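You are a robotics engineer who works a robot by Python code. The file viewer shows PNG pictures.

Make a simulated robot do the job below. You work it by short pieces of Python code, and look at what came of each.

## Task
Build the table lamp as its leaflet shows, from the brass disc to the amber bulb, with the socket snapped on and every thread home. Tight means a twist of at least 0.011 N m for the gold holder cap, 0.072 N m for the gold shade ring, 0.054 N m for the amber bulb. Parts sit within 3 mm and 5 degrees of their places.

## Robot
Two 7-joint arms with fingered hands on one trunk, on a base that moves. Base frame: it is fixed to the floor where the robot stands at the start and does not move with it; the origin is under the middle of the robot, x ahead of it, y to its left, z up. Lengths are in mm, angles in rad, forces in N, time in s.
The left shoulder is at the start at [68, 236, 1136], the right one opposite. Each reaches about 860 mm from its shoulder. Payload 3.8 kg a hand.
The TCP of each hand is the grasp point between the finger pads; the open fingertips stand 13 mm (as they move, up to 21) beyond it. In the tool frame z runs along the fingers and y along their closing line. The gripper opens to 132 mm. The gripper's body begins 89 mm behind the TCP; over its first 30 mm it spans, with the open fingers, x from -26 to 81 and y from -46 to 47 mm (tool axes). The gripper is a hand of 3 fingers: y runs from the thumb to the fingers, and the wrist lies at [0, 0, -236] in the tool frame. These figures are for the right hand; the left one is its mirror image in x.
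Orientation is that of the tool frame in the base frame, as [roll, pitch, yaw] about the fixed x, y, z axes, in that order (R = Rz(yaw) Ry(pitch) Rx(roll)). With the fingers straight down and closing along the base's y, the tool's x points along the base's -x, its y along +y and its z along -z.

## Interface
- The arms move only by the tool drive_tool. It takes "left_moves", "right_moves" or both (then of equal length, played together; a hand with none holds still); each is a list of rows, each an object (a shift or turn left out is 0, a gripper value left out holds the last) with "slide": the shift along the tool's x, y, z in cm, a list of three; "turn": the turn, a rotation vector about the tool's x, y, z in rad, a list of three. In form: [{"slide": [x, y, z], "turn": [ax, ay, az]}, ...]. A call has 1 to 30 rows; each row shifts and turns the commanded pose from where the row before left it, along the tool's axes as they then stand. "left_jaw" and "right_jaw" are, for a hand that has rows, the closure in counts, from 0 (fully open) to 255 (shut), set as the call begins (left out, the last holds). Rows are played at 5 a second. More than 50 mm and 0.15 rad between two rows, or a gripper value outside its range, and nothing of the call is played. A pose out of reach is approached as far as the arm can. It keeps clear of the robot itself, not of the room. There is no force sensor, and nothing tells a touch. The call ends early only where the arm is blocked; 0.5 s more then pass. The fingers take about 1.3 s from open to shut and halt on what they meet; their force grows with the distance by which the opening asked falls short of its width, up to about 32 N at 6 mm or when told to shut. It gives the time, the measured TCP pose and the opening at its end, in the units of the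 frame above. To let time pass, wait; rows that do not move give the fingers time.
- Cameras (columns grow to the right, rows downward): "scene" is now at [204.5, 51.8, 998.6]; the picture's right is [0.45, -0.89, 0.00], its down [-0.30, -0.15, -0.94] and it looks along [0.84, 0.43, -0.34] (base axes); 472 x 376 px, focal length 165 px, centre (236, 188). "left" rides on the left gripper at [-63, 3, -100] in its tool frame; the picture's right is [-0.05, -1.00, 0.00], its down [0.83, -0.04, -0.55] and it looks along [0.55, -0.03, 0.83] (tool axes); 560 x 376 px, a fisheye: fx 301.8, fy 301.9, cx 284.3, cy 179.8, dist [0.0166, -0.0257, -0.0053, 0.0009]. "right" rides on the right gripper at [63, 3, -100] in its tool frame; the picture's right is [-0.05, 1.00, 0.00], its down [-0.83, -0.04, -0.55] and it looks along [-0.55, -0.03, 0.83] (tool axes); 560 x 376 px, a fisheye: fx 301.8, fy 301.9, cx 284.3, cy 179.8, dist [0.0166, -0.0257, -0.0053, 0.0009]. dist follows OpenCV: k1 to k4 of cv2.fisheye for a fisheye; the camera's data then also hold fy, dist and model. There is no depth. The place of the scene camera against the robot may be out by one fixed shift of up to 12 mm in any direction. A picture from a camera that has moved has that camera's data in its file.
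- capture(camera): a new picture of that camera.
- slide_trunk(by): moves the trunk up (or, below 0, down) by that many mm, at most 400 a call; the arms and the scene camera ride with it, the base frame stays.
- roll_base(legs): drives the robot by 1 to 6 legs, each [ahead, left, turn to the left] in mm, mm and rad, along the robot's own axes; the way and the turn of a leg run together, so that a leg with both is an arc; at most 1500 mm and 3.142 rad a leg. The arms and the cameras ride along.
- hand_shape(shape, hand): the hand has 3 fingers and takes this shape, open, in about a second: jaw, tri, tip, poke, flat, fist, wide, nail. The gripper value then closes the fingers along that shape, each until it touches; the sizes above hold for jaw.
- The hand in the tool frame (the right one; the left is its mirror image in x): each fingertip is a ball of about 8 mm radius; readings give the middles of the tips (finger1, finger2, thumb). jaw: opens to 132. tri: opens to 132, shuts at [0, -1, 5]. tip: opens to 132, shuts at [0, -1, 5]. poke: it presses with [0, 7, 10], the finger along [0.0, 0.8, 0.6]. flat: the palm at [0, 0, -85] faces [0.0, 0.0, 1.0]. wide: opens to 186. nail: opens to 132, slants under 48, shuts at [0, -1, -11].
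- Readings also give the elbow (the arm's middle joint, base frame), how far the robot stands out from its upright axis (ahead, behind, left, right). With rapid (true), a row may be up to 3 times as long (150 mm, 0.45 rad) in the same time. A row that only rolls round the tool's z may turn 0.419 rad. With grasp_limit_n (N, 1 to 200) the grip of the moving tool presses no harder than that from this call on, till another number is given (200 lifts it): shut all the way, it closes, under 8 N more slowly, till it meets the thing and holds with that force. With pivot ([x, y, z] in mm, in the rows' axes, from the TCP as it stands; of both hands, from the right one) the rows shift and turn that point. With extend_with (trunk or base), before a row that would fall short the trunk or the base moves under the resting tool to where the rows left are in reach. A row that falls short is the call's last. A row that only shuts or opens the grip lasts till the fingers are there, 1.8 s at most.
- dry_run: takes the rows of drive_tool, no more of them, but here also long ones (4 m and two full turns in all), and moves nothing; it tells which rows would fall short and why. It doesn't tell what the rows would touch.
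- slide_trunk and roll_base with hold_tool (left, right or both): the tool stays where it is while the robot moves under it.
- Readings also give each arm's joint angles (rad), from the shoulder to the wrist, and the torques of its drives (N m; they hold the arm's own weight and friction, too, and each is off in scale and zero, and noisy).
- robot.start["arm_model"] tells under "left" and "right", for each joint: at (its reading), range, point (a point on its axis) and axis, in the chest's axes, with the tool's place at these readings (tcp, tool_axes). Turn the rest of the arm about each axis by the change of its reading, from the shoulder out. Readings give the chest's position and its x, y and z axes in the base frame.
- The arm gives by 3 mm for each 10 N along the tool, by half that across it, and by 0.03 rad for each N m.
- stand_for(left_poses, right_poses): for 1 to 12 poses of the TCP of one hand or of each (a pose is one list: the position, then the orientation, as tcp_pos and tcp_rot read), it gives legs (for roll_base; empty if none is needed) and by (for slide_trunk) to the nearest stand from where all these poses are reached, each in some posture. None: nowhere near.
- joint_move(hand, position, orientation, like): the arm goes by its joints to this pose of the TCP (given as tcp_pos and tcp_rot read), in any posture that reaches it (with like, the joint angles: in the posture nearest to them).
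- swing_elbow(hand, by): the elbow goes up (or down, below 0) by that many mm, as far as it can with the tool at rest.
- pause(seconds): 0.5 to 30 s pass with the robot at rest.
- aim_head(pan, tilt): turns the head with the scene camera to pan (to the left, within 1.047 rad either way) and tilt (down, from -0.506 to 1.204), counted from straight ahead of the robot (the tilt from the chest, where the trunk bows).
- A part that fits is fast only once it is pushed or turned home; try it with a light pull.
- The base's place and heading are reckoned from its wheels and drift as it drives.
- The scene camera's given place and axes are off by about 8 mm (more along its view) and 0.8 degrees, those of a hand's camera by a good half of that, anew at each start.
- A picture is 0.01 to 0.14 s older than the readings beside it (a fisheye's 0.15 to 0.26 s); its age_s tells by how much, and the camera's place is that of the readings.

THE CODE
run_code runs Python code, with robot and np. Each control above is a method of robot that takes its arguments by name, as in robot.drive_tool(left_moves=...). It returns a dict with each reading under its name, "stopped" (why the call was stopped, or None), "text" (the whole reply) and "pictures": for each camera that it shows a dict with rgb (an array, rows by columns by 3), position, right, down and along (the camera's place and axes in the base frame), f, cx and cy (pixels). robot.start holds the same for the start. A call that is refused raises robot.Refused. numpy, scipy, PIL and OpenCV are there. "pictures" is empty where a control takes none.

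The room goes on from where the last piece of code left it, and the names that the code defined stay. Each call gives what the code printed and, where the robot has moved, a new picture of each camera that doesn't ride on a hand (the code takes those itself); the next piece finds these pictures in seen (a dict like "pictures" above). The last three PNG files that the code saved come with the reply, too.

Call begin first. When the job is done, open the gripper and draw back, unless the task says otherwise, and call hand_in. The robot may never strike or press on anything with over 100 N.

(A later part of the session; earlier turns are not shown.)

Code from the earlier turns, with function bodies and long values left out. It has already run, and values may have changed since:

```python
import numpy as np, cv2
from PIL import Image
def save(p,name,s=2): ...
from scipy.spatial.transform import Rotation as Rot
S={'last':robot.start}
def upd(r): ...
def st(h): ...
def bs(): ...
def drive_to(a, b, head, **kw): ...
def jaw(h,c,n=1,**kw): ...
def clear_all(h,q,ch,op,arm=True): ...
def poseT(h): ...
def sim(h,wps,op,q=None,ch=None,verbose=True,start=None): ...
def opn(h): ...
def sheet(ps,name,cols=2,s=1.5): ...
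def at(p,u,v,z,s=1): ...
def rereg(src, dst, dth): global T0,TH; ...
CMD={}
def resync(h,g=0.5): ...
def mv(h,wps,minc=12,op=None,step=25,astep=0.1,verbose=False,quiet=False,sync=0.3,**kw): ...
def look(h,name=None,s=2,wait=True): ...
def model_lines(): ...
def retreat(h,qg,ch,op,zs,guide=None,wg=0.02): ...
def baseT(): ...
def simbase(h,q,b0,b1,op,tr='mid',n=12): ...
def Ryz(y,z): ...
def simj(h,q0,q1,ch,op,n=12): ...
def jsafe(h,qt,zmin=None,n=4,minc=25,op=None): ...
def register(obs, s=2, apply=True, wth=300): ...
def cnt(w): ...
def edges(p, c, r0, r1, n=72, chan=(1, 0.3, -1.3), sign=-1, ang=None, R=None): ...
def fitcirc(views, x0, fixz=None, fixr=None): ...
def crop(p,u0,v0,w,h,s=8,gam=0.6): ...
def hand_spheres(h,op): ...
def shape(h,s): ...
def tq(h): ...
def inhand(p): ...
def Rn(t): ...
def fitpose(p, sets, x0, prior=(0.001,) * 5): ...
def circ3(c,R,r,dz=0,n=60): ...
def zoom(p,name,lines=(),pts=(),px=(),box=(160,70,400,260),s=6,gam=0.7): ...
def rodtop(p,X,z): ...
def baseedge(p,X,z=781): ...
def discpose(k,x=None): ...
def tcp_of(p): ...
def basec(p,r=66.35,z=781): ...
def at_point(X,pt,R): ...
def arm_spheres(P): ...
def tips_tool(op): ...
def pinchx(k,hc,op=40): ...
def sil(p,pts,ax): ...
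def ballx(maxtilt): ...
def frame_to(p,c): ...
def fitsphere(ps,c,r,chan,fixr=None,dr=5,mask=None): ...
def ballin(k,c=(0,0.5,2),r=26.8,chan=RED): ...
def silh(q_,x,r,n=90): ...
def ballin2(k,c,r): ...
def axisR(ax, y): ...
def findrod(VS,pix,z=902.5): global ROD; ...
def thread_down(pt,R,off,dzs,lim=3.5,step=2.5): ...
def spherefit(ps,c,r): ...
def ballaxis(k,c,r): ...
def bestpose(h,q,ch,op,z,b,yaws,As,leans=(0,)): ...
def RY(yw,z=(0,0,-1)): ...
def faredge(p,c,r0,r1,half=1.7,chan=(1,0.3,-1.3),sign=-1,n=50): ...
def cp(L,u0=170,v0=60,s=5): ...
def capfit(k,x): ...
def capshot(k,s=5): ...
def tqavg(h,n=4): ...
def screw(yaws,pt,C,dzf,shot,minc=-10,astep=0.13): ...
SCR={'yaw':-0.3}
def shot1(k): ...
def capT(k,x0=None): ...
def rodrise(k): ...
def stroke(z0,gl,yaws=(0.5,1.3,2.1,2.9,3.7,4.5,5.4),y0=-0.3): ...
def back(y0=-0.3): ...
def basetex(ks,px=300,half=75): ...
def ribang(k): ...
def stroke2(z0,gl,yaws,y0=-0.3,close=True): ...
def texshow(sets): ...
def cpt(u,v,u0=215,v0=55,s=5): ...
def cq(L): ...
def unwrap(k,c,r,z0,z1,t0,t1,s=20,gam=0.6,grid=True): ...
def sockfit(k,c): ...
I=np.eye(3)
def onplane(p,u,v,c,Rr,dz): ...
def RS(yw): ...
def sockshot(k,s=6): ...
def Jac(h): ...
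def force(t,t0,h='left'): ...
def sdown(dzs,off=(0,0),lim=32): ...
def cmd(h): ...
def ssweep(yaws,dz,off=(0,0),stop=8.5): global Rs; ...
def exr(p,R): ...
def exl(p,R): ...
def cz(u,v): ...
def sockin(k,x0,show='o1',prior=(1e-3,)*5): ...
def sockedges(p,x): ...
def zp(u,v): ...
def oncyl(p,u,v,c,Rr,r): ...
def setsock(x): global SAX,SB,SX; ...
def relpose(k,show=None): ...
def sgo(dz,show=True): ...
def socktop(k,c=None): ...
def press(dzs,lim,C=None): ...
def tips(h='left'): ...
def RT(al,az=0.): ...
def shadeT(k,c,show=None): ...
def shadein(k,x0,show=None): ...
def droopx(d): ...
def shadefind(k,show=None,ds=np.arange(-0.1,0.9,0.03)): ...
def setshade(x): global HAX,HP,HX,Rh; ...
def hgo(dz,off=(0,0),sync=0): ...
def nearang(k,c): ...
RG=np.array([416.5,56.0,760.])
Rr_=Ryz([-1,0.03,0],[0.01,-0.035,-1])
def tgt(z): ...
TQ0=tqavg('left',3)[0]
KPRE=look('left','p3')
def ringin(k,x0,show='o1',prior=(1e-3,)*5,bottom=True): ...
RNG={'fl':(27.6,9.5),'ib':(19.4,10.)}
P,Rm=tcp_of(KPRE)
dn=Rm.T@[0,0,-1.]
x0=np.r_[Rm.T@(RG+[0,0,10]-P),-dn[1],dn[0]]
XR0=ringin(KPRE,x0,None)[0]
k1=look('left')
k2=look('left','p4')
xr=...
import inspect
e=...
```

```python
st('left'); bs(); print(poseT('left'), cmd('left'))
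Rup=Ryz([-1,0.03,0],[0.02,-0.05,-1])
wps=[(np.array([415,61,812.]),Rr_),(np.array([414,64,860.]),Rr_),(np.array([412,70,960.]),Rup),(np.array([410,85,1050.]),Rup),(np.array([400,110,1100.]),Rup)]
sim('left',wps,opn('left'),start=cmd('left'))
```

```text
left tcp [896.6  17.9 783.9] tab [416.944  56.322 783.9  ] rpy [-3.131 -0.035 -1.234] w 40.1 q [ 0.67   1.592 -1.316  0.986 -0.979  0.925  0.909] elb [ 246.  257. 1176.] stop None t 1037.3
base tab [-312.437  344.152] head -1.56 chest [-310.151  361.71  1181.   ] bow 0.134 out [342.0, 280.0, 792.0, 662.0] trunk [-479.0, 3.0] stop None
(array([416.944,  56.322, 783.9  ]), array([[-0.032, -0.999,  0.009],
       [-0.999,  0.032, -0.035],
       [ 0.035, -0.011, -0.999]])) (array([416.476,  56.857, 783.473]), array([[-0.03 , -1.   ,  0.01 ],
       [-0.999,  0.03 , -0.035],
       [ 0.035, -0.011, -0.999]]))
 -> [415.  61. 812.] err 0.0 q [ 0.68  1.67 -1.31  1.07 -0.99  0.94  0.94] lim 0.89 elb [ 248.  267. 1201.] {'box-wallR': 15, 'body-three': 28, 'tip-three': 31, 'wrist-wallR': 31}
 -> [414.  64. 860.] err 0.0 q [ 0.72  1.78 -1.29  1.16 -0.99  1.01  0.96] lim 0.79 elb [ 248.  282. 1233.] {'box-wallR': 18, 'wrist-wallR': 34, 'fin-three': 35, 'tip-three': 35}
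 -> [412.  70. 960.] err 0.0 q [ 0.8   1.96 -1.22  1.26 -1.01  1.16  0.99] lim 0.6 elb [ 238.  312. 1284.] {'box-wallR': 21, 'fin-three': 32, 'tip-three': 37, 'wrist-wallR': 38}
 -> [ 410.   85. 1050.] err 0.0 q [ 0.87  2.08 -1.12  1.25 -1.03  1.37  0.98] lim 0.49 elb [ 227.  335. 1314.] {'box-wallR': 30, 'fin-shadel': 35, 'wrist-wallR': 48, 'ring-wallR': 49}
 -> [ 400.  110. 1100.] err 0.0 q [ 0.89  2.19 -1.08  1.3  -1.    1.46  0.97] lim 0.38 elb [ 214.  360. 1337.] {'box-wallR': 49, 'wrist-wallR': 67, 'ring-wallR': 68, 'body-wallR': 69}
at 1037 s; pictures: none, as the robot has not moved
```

```python
mv('left',wps[:2],step=8,minc=8,sync=0.3)
mv('left',wps[2:],step=15,minc=10)
mv('left',[(np.array([400,130,1105.]),RY(1.57))],step=15,minc=10)
k=look('left','k1')
x,e=ringin(k,xr); print(x.round(3),e,xr)
```

```text
left at [413.6  63.8 861.2] err [-0.4 -0.2  1.2] [-0.  0. -2.] w 39.2 q [ 0.71  1.78 -1.28  1.16 -1.    1.01  0.97] dq 0.01 {'box-wallR': 18, 'wrist-wallR': 35} 
left at [ 398.8  108.5 1101.5] err [-1.2 -1.5  1.5] [1. 1. 2.] w 39.2 q [ 0.88  2.18 -1.06  1.29 -1.    1.47  0.98] dq 0.01 {'box-wallR': 66, 'wrist-wallR': 84} 
left at [ 400.9  129.  1106.2] err [ 0.9 -1.   1.2] [1. 5. 2.] w 39.2 q [ 0.86  2.19 -1.07  1.27 -0.99  1.52  0.97] dq 0.01 {'box-wallR': 80, 'wrist-wallR': 92} 
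[-0.293  1.391  4.61   0.006  0.011] 0.1 [-0.323  1.895  4.108  0.006 -0.009]
at 1045 s; pictures: scene, k1.png, o1.png
```

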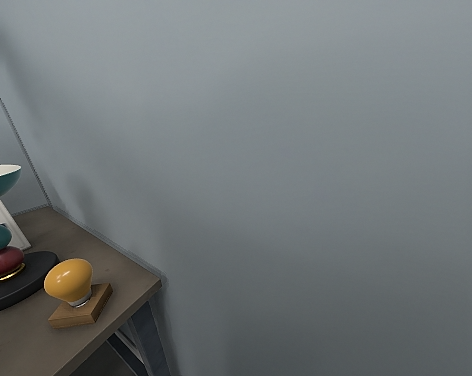

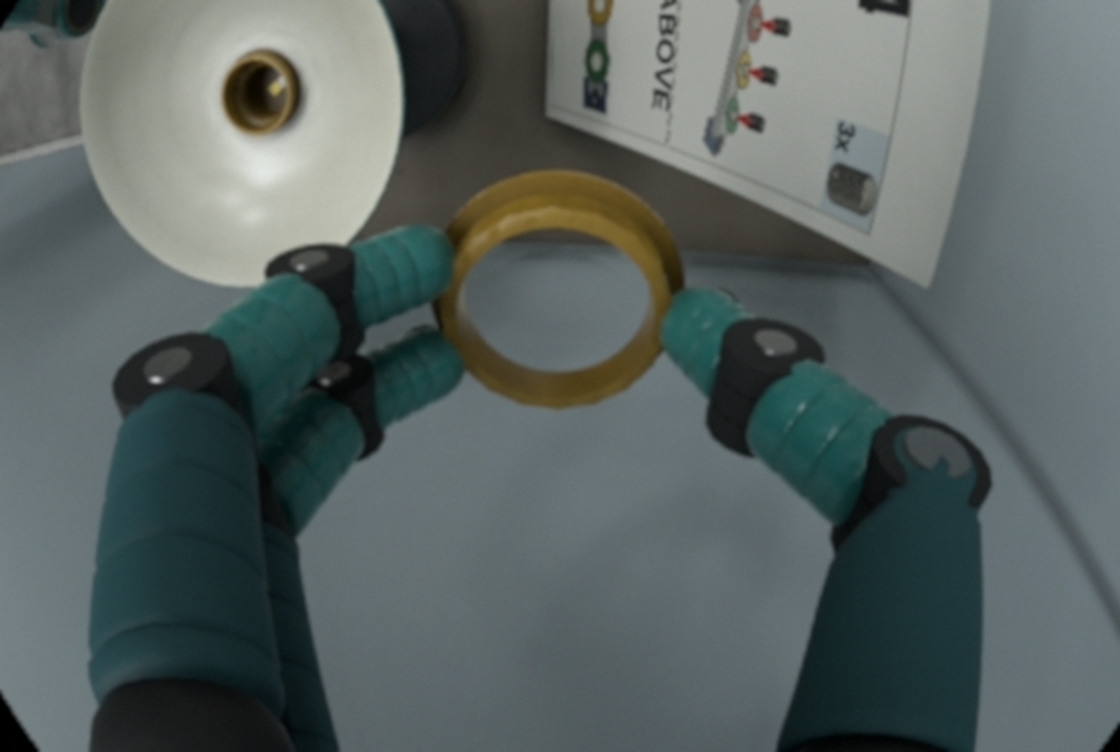

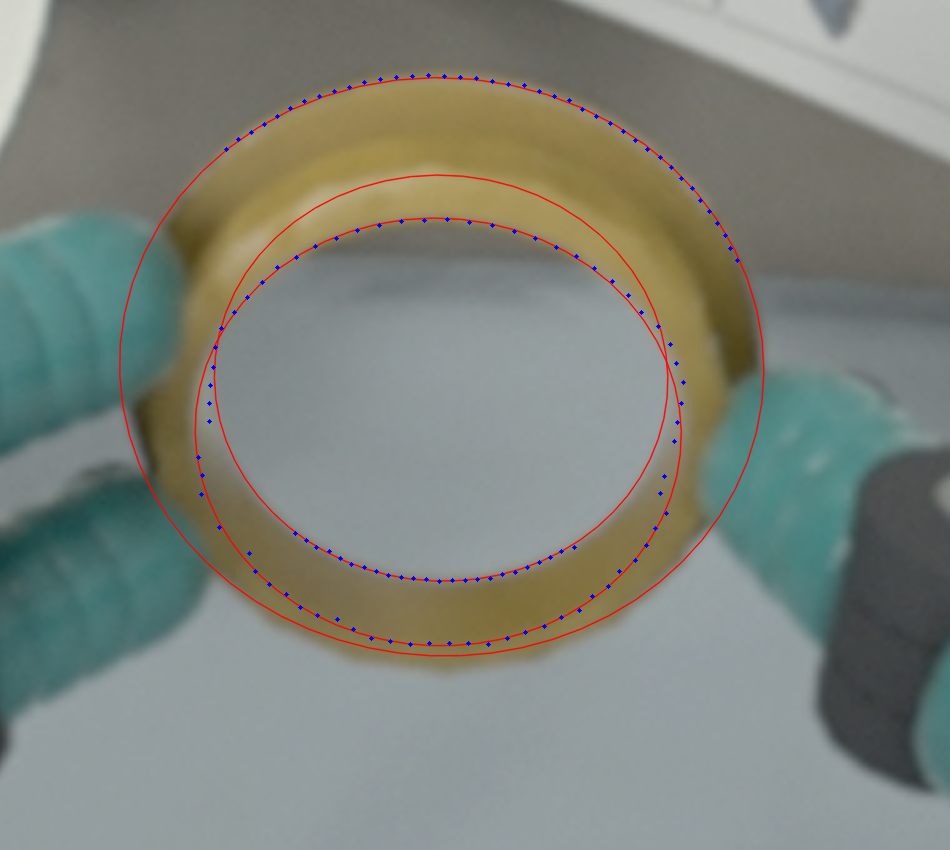

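```python
print(tips())
for i in range(3):
    upd(robot.pause(seconds=3)); k=look('left'); x,e=ringin(k,x,show=None); print(x.round(3),e,S['last']['left_grip_width'])
```

```text
{'left_fingertips': [[-11.5, 27.1, 4.4], [12.2, 27.7, 5.1], [-0.4, -28.2, 4.3]]}
[-0.313  1.417  4.614  0.009  0.012] 0.1 39.2
[-0.36   1.402  4.446  0.005  0.009] 0.1 39.2
[-0.331  1.394  4.49   0.008  0.008] 0.1 39.2
at 1056 s; pictures: scene
```

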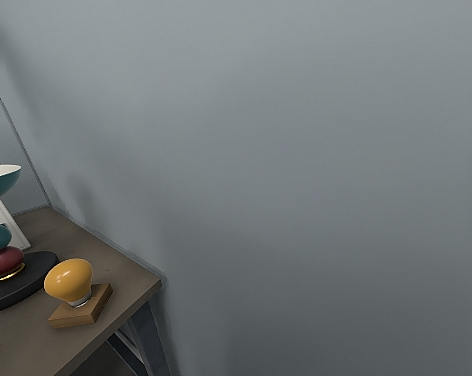

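```python
xr=x.copy()
drive_to(-450,385,-1.6); CMD.clear()
st('left')
k=look('left','k1'); x,e=ringin(k,xr,show=None); print(x.round(3),e)
```

```text
base tab [-451.507  387.1  ] head -1.606 chest [-449.341  402.13  1183.2  ] bow 0.129 out [280.0, 280.0, 776.0, 662.0] trunk [-480.0, 1.0] stop None
left tcp [ 711.5   40.8 1105.3] tab [ 252.56   144.439 1105.3  ] rpy [ 3.137  0.002 -1.236] w 39.2 q [ 0.86   2.194 -1.07   1.271 -0.993  1.524  0.976] elb [  70.  382. 1343.] stop None t 1058.5
[0.518 1.328 8.391 0.008 0.096] 0.15
at 1059 s; pictures: scene, k1.png
```

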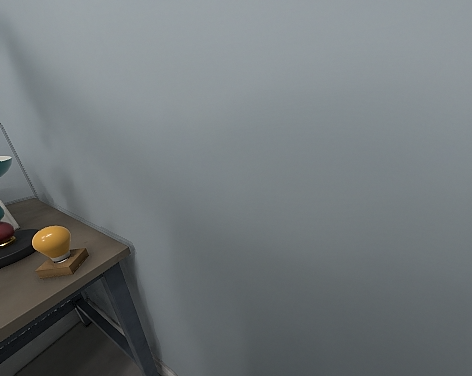

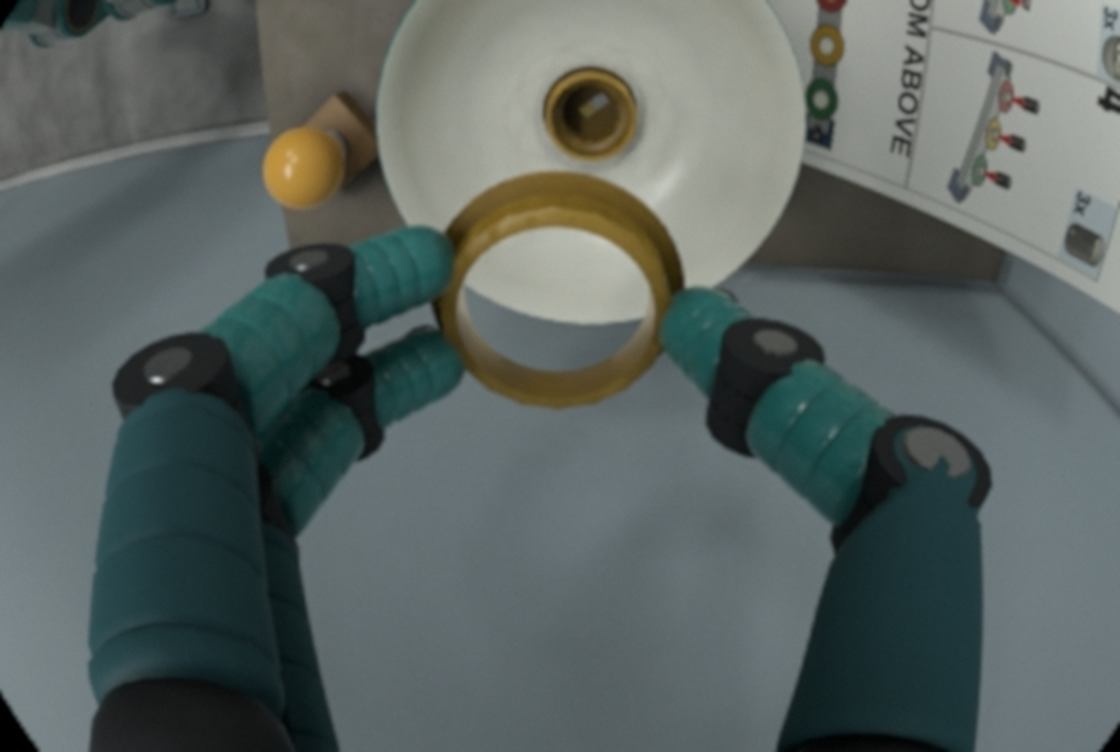

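```python
print(RNG)
c0=at(k,591,113,955.3,2); print(c0)
x,e=socktop(k,c0); print(x.round(2),e)
xs,e=shadeT(k,c0-[0,0,10],'o1'); print(xs.round(3),e)
```

```text
{'fl': (27.6, 9.5), 'ib': (19.4, 10.0)}
[261.5   159.852 955.3  ]
[261.68 156.96 949.38  -0.     0.  ] 0.1
[261.278 158.58  944.412   0.      0.   ] 0.2
at 1059 s; pictures: o1.png
```

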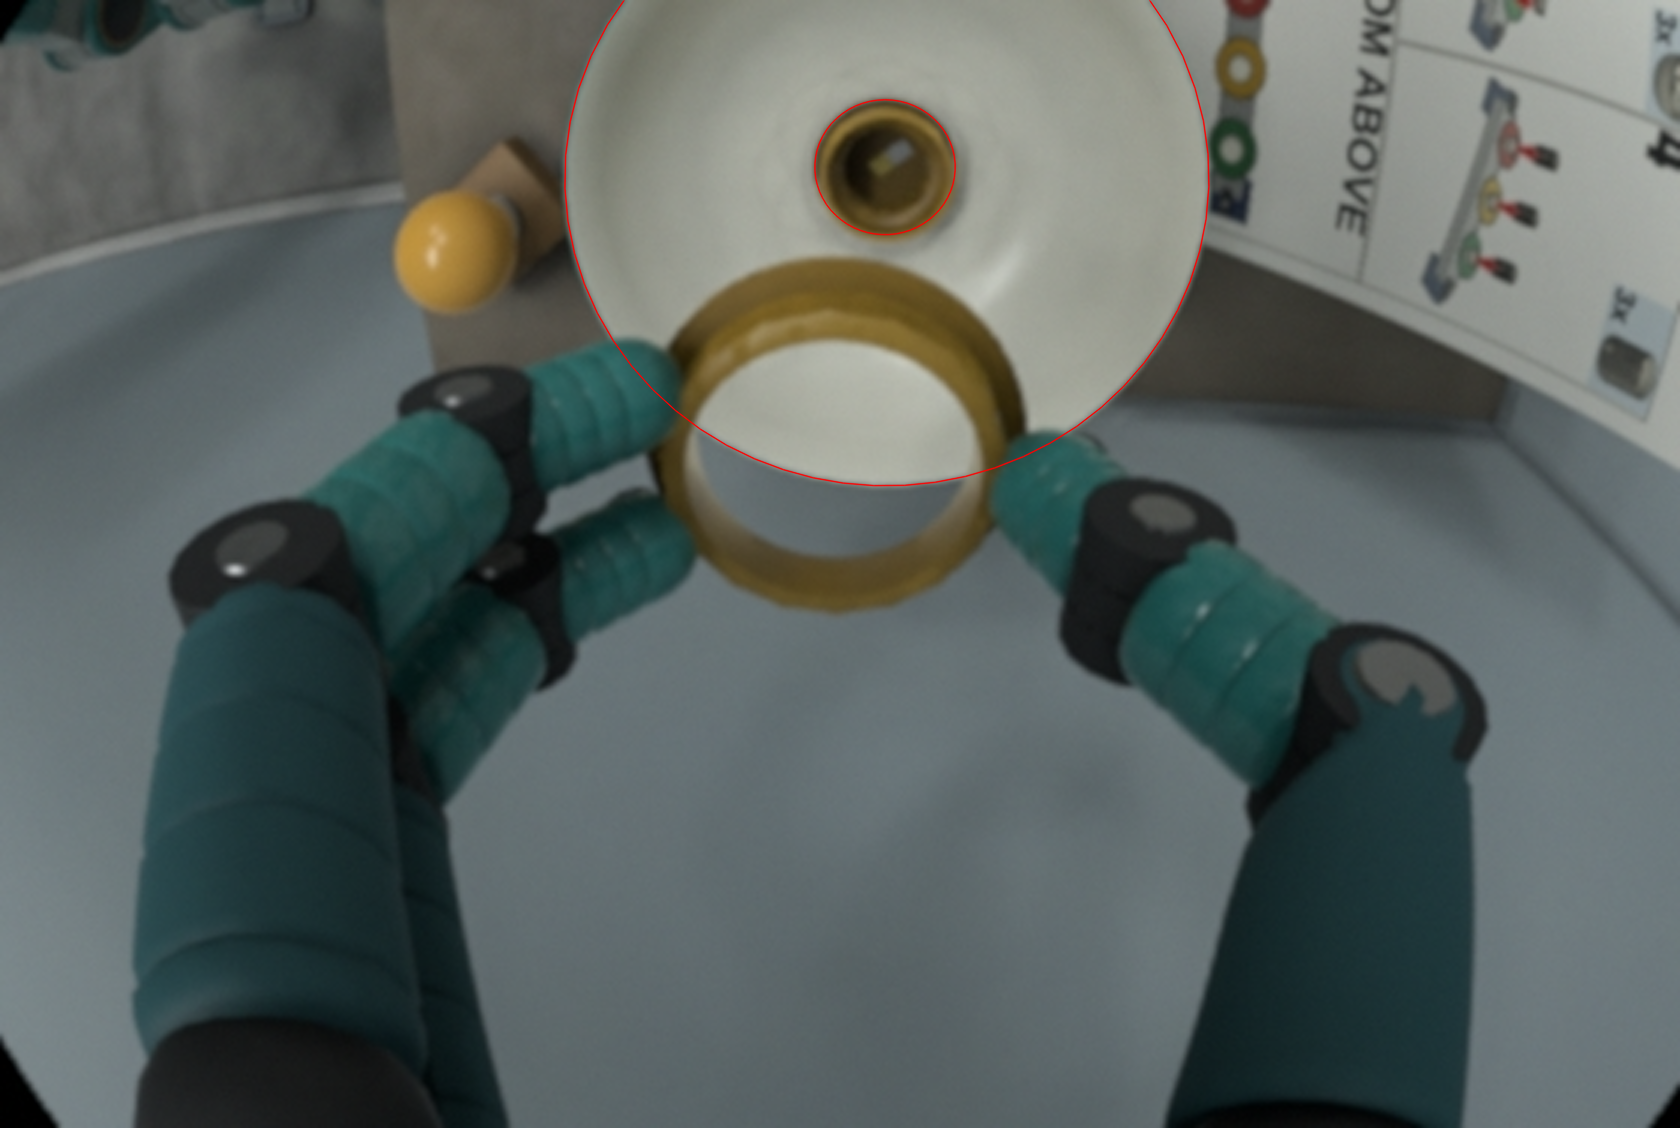

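```python
rereg((261.3,158.8),(259,158.3),0)
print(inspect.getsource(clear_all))
import types
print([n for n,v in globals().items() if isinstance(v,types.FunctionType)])
```

```text
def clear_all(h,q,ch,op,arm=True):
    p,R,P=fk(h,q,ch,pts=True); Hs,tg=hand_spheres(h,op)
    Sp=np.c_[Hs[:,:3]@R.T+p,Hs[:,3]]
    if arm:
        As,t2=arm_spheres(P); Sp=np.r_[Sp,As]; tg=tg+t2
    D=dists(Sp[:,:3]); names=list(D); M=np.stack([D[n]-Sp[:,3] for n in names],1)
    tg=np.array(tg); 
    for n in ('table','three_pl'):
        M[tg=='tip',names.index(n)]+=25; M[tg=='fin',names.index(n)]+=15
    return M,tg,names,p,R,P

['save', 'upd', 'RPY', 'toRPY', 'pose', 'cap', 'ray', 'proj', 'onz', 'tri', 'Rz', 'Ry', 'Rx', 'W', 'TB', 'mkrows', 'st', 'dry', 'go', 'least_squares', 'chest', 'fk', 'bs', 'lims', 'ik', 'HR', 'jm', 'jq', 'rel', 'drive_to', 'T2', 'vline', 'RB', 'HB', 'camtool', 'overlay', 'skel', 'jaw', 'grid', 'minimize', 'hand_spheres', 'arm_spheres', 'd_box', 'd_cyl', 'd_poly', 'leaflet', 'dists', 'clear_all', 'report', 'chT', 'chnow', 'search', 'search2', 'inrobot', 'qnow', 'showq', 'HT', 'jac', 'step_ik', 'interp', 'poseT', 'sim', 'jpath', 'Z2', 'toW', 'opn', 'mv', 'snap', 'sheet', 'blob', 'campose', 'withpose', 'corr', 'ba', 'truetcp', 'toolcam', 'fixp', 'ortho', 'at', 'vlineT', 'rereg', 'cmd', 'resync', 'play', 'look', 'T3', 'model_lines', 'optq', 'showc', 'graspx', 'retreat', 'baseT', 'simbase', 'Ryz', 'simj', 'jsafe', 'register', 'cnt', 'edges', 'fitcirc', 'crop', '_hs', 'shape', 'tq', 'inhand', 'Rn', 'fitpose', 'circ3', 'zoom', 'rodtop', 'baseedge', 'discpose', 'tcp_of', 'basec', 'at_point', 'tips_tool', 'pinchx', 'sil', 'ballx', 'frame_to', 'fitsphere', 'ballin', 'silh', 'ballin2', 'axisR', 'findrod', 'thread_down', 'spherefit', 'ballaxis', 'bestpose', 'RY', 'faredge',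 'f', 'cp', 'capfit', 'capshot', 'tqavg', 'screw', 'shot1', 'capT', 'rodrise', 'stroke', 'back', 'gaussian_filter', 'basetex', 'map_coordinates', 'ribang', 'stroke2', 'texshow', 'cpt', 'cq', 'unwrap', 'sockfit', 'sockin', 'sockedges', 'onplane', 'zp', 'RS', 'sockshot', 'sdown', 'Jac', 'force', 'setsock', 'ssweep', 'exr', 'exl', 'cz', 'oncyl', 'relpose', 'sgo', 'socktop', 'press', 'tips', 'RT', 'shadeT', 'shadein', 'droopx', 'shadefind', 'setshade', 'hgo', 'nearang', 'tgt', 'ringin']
at 1059 s; pictures: none, as the robot has not moved
```

```python
C=np.array([259,158.3,955.3])
pt=np.array([xr[0],xr[1],xr[2]+10])   # centre of the ring's bottom, tool frame
ks=[]
for yw,z in [(1.57,1030),(0.6,1020),(-0.3,1010)]:
    R=RY(yw); mv('left',[(at_point([C[0],C[1],z],pt,R),R)],step=15,minc=5,sync=0.5)
    k=look('left'); ks.append(k)
    x,e=socktop(k,C); xs,e2=shadeT(k,C-[0,0,10]); print(x.round(2),e,xs.round(2),e2)
save(k,'k1.png',2)
```

```text
left at [ 257.8  159.7 1045. ] err [-2.6  1.7  0.5] [-1.  1. -4.] w 39.2 q [ 0.83  2.2  -1.25  1.35 -0.92  1.31  0.95] dq 0.01 {'tip-shadel': 42, 'fin-shadel': 52} 
[258.86 155.32 951.42   0.     0.  ] 0.23 [258.5  157.12 945.53   0.01   0.  ] 0.19
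left at [ 260.3  158.4 1035.9] err [ 0.2 -0.9  1.4] [-0. -1.  0.] w 39.2 q [ 0.71  2.2  -1.2   1.35 -0.87  1.27  1.91] dq 0.01 {'tip-shadel': 33, 'fin-shadel': 42} 
[261.59 156.21 945.48   0.     0.  ] 0.22 [259.8  158.48 944.6   -0.     0.  ] 0.43
left at [ 258.4  159.1 1024.4] err [-0.5 -0.6 -0.1] [ 1. -1. -2.] w 39.2 q [ 0.56  2.21 -1.13  1.36 -0.79  1.2   2.77] dq 0.04 {'tip-shadel': 23, 'fin-shadel': 32} 
[259.35 156.99 953.39  -0.     0.  ] 0.14 [258.96 158.16 944.56   0.    -0.  ] 0.48
at 1067 s; pictures: scene, k1.png
```

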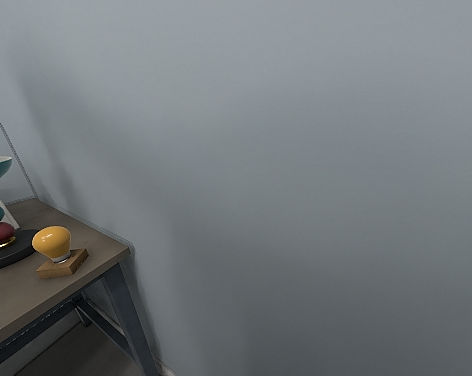

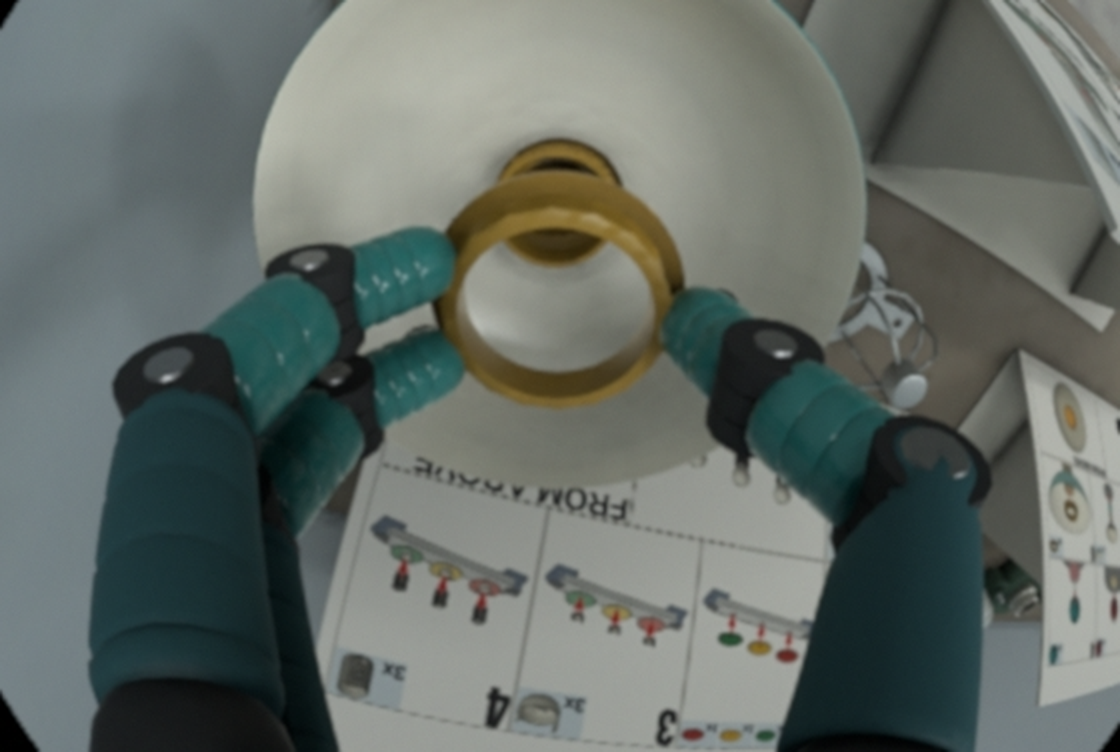

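```python
R=RY(-0.3)
mv('left',[(at_point([C[0],C[1],985],pt,R),R)],step=10,minc=-10,sync=0.5)
mv('left',[(at_point([C[0],C[1],964],pt,R),R)],step=6,minc=-30,sync=0.4)
k=look('left','k1'); p=inhand(k)
P,Rm=poseT('left'); ct=Rm.T@(C-P); print('socket top in the hand, from model',ct.round(2),'ring',pt.round(2))
Rr=Rn(xr[3:5])
zoom(p,'o1',lines=[circ3(xr[:3],Rr,19.4),circ3(xr[:3],Rr,*RNG['fl']),circ3(xr[:3],Rr,*RNG['ib']),circ3(ct,I,16.55),circ3(ct,I,18.3)],box=(190,60,380,230),s=6,gam=0.6)
zoom(p,'o2',box=(190,60,380,230),s=6,gam=0.6)
```

```text
left at [258.5 159.9 998.2] err [-0.4  0.2 -1.3] [ 2.  4. -2.] w 39.2 q [ 0.54  2.18 -1.16  1.38 -0.79  1.14  2.78] dq 0.01 {'tip-shadel': -2, 'fin-shadel': 7} 
left at [257.5 160.3 979.3] err [-1.4  0.6  0.8] [-2. -1.  5.] w 39.2 q [ 0.52  2.16 -1.18  1.4  -0.79  1.08  2.78] dq 0.01 {'tip-shadel': -23, 'fin-shadel': -14} 
socket top in the hand, from model [ 1.71  2.35 24.91] ring [-0.33  1.39 14.49]
at 1069 s; pictures: scene, k1.png, o1.png, o2.png
```

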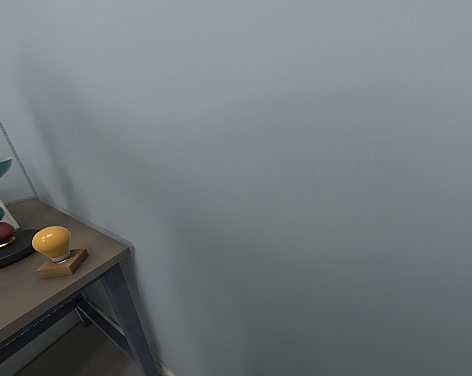

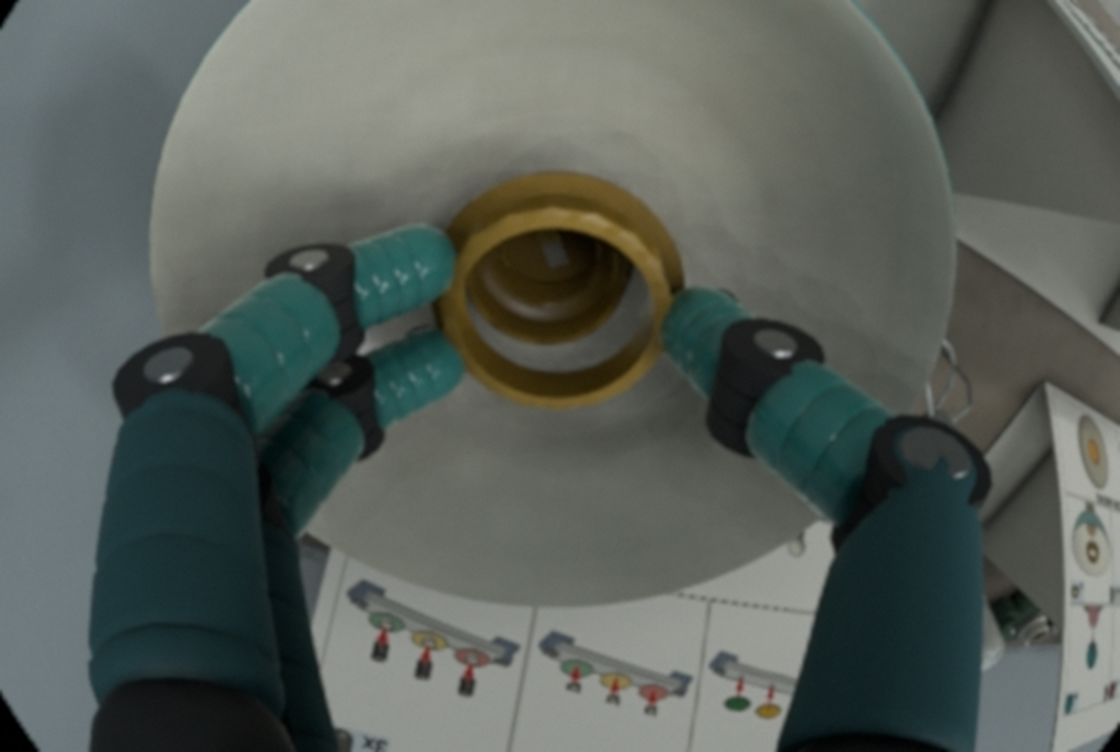

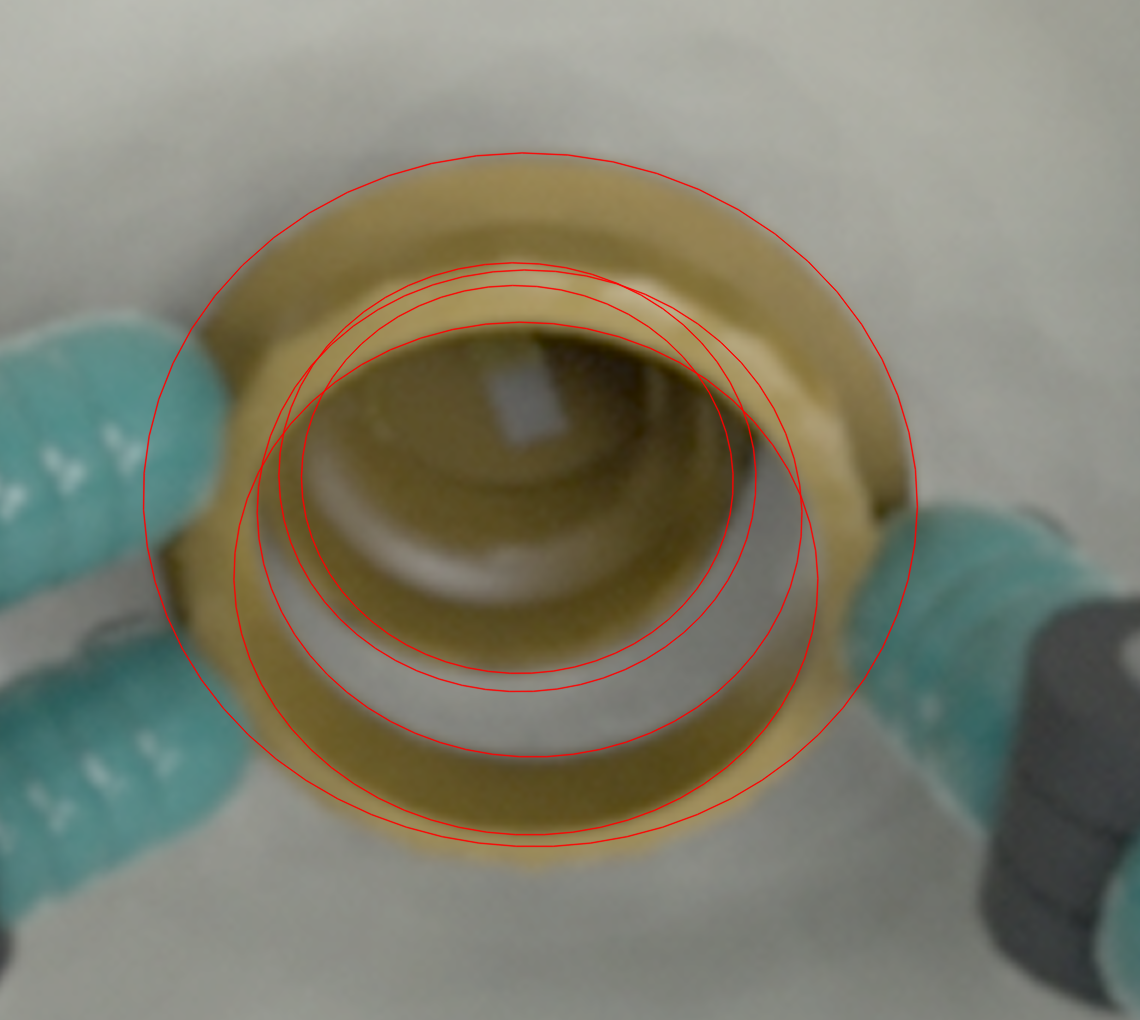

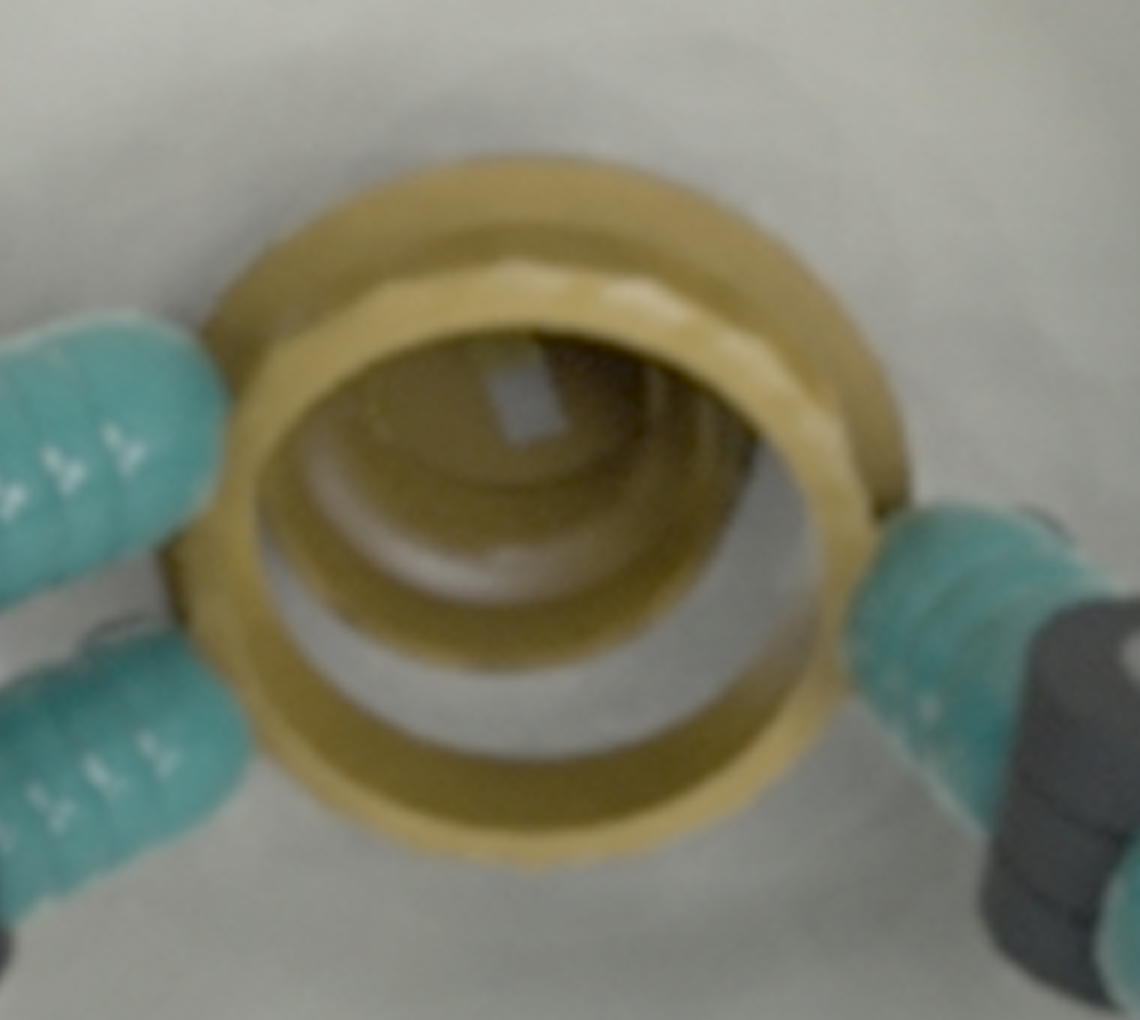

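```python
def neckin(k,c0,show=None,r=18.3,ang=(-1.15,1.15)):
    p=inhand(k); x=np.r_[c0,0,0.]
    for it in range(4):
        e=edges(p,x[:3],r-(3 if it<1 else 1.5),r+(2 if it<1 else 1.0),n=40,chan=(0,0,1),sign=1,ang=ang)
        x,res=fitpose(p,[(e,r,0)],x,prior=(1e-3,1e-3,300,300,300))
    if show: zoom(p,show,lines=[circ3(x[:3],I,r),circ3(x[:3],I,16.55),circ3(xr[:3],Rn(xr[3:5]),*RNG['ib'])],px=e[:,:2],box=(190,60,380,230),s=5,gam=0.6)
    return x[:3],res,len(e)
print(neckin(k,ct,'o1'))
print(shadeT(k,C-[0,0,10]))
xn=neckin(k,ct)[0]; print('table',P+Rm@xn)
```

```text
(array([ 0.168,  4.014, 24.911]), np.float64(0.05), 40)
(array([259.705, 158.499, 946.057,   0.   ,  -0.035]), np.float64(1.39))
table [258.029 156.245 955.308]
at 1069 s; pictures: o1.png
```

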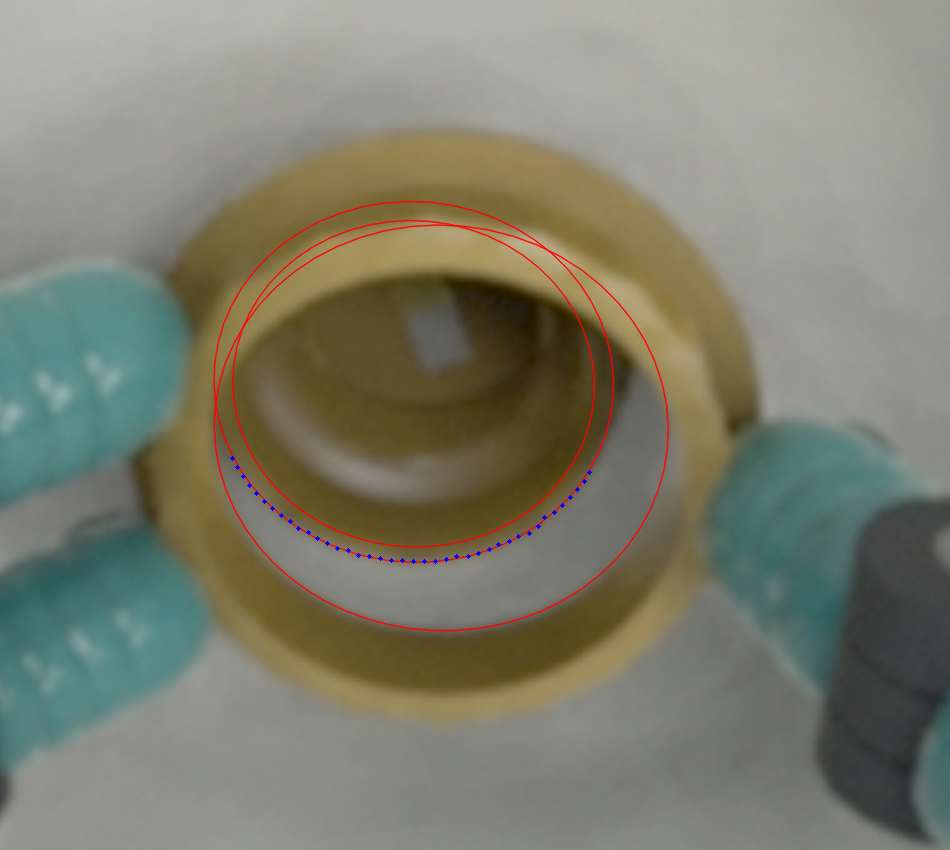

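```python
def nudge(d,step=3,minc=-45):
    p0,R0=cmd('left'); mv('left',[(p0+R0@np.array(d,float),R0)],step=step,minc=minc,sync=0,quiet=True)
def neckshot(name='o1'):
    k=look('left'); P,Rm=poseT('left'); ct=Rm.T@(C-P); xn,res,n=neckin(k,[pt[0],pt[1]+0.5,ct[2]],name)
    print('TCP',P.round(1),'cmd',cmd('left')[0].round(1),'neck in hand',xn.round(2),res,n,'offset',(xn-pt).round(2),'table',(P+Rm@xn).round(1),'rot',(1000*Rot.from_matrix(Rm@R.T).as_rotvec()).round())
    return k,xn
nudge([0.5,2.4,6]); k,xn=neckshot()
TQ0=tqavg('left',4)[0]
```

```text
TCP [260.  158.6 973.5] cmd [259.5 157.8 972.8] neck in hand [-0.83  1.68 18.2 ] 0.06 40 offset [-0.5   0.29  3.71] table [259.7 156.7 955.3] rot [-4. -1.  5.]
at 1073 s; pictures: scene, o1.png
```

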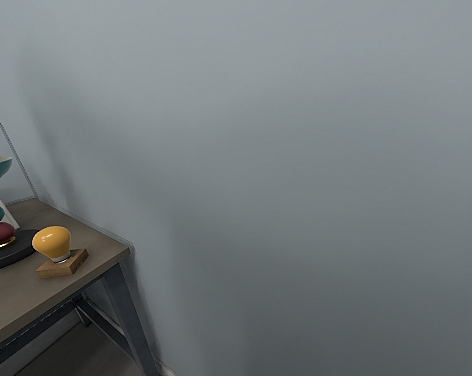

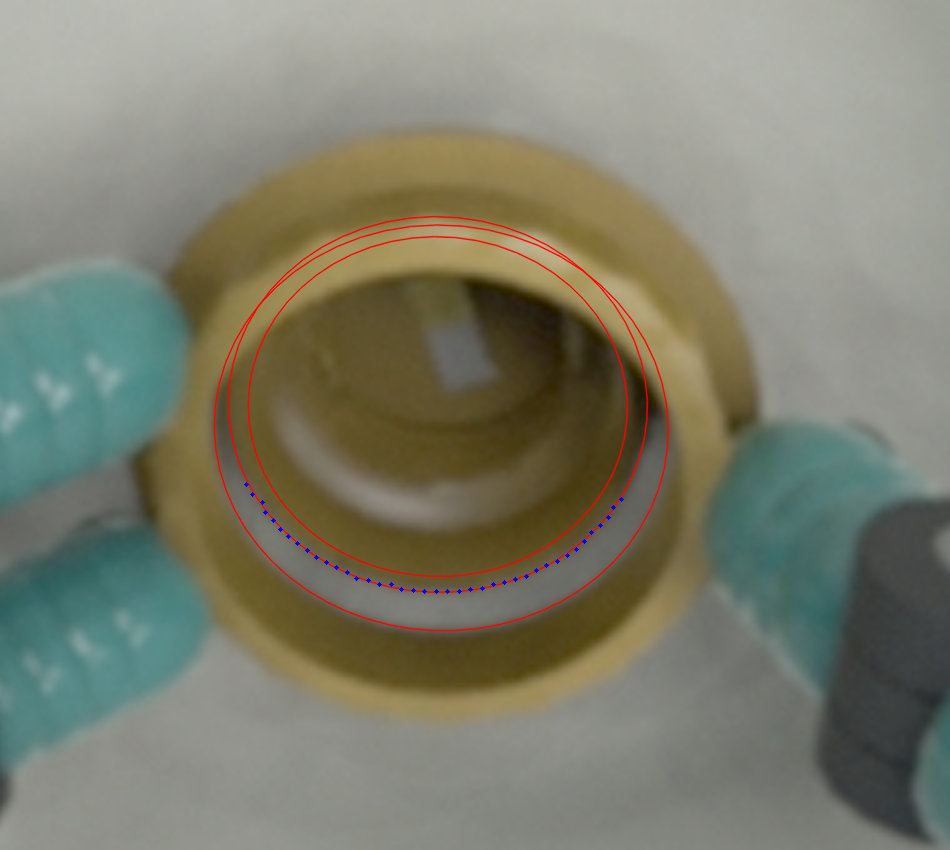

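```python
nudge([-0.4,0.2,3],step=1.5); k,xn=neckshot('o1'); print(force(tqavg('left',3)[0],TQ0).round(2))
nudge([0,0,2.5],step=1.5); k,xn=neckshot('o2'); print(force(tqavg('left',3)[0],TQ0).round(2), S['last']['left_grip_width'])
```

```text
TCP [259.9 157.3 971.3] cmd [259.2 157.5 969.8] neck in hand [-1.04  1.12 15.99] 0.1 40 offset [-0.71 -0.28  1.5 ] table [259.3 155.8 955.3] rot [-4. -1.  5.]
[ 0.16 -0.12 -0.23  0.    0.01 -0.03]
TCP [259.9 159.4 967.7] cmd [259.2 157.5 967.3] neck in hand [-2.78 -0.19 12.4 ] 0.27 40 offset [-2.45 -1.58 -2.09] table [257.2 158.7 955.3] rot [-2. -1.  5.]
[ 0.97 -2.55  0.61  0.03 -0.02 -0.02] 39.0
at 1078 s; pictures: scene, o1.png, o2.png
```

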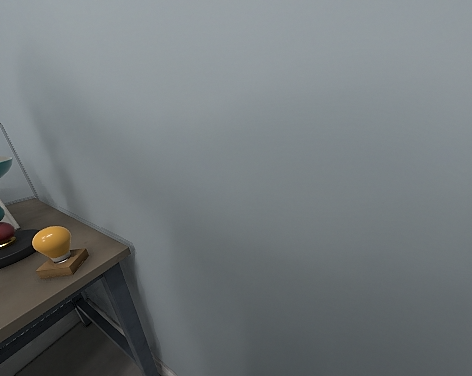

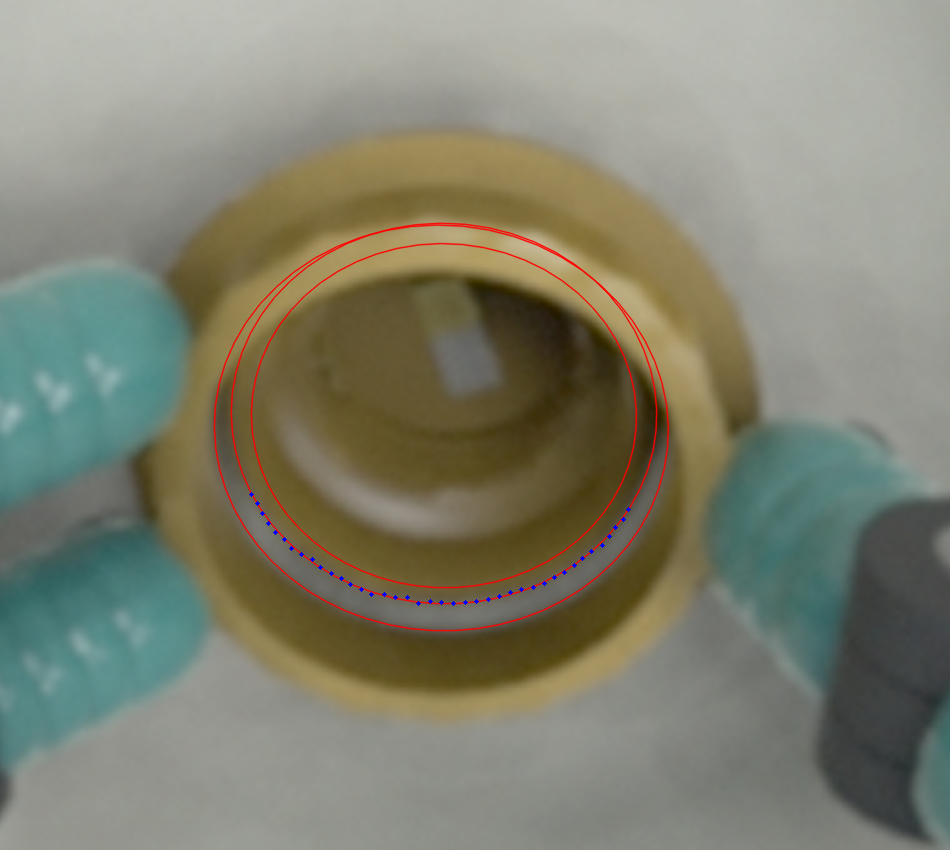

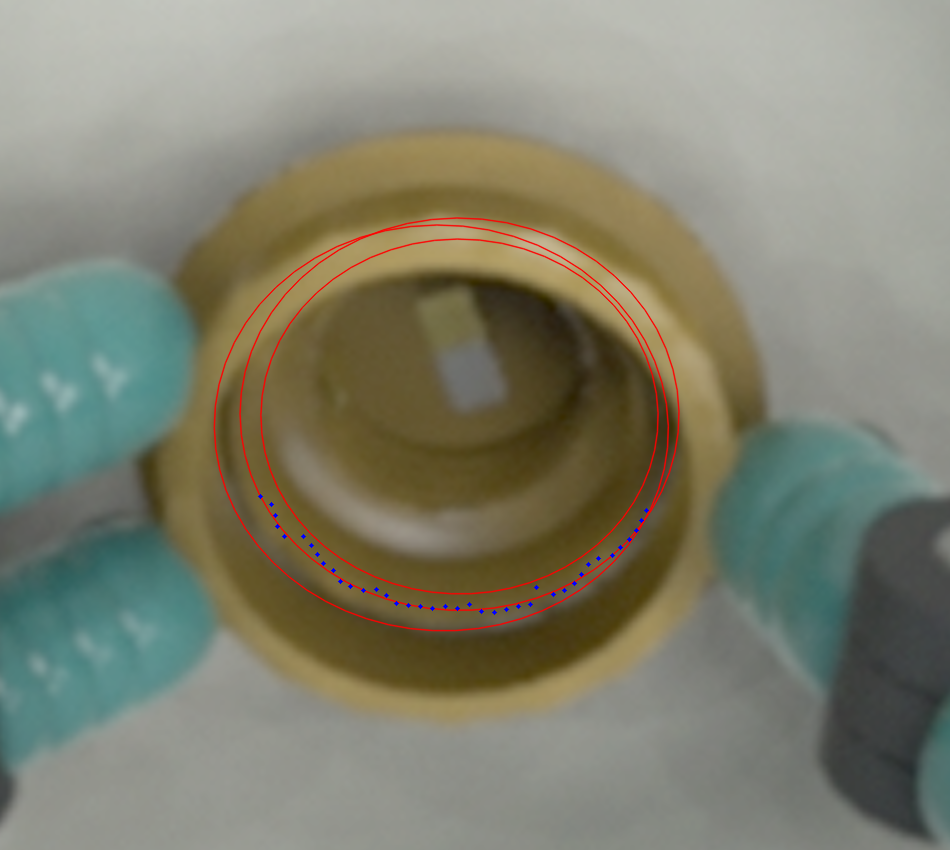

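```python
C=np.array([259.4,158.3,955.3])
def ringshot(k,name=None):
    p=inhand(k); q=dict(p); 
    im=np.clip(255*(p['rgb']/255.)**0.6,0,255).astype(np.uint8)[65:225,195:370]
    return cv2.resize(im,None,fx=3,fy=3,interpolation=cv2.INTER_CUBIC)
ims=[]
for z in (952,950.5):
    mv('left',[(at_point([C[0],C[1],z],pt,R),R)],step=1.5,minc=-45,sync=0,quiet=True)
    k=look('left'); P,Rm=poseT('left'); print(z,(P+Rm@pt).round(1),force(tqavg('left',3)[0],TQ0).round(2), S['last']['left_grip_width']); ims.append(ringshot(k))
Image.fromarray(np.hstack(ims)).save('o1.png')
```

```text
952 [259.4 156.8 952.8] [-0.19  3.06 -2.09 -0.01  0.03 -0.01] 39.0
950.5 [259.3 156.7 952.6] [-0.69  2.67 -3.32 -0.01  0.04 -0.03] 39.0
at 1084 s; pictures: scene, o1.png
```

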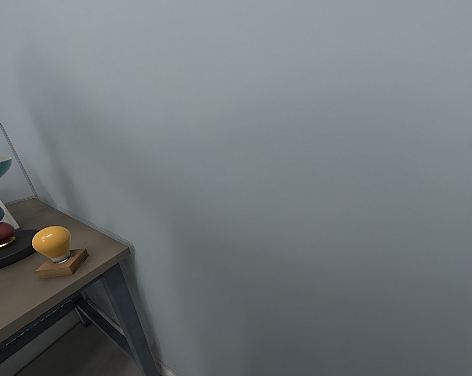

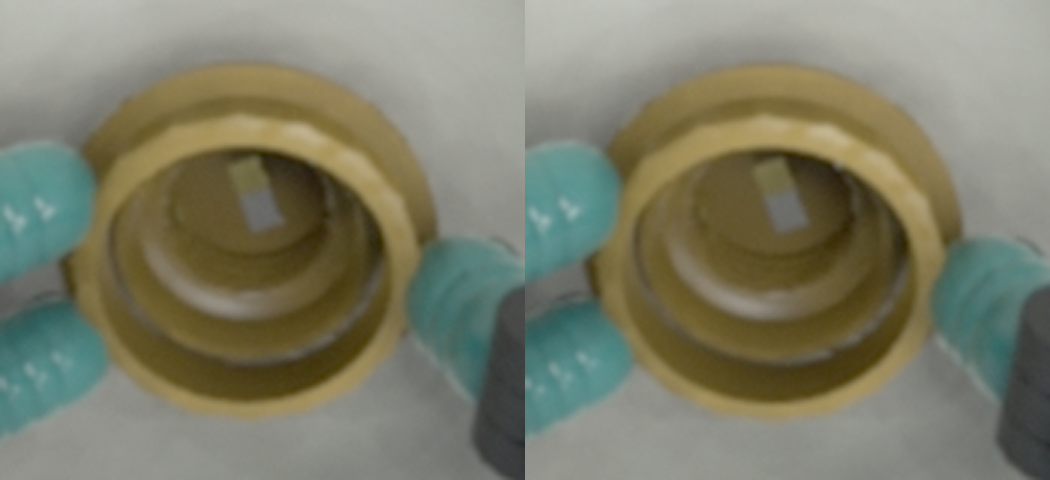

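```python
C=np.array([259.4,157.4,955.3]); SCR['yaw']=-0.3; LOG=[]
ims=screw([0.2,1.0,2.0,3.0],pt,C,lambda t:-4.3-(t+0.3)/(2*np.pi)*2.0,ringshot,minc=-45)
print(force(tqavg('left',3)[0],TQ0).round(2))
sheet(ims,'o1',2,1)
```

```text
0.2 pos [ 0.4  0.7 -2.8] cmd dz -4.5 rot [-7. -1.  2.] tq [ 1.89 12.24  2.18 -2.15 -0.14  0.64 -0.08] w 39.0 q7 2.28
1.0 pos [-0.5 -1.1 -2.6] cmd dz -4.7 rot [-4. -1.  4.] tq [ 1.11 11.22  1.88 -2.95 -0.47  0.46 -0.1 ] w 39.2 q7 1.5
2.0 pos [ 0.1 -0.7 -2.8] cmd dz -5.0 rot [-3. -4.  4.] tq [ 1.2  12.4   1.97 -3.19 -0.45  0.33 -0.04] w 39.2 q7 0.52
3.0 pos [-0.7 -0.9 -4.3] cmd dz -5.4 rot [-0. -2.  4.] tq [ 2.13 11.19  3.71 -3.11 -0.19  0.04 -0.05] w 39.0 q7 -0.46
[ 0.28  0.04 -6.42  0.12 -0.04 -0.03]
at 1094 s; pictures: scene, o1.png
```

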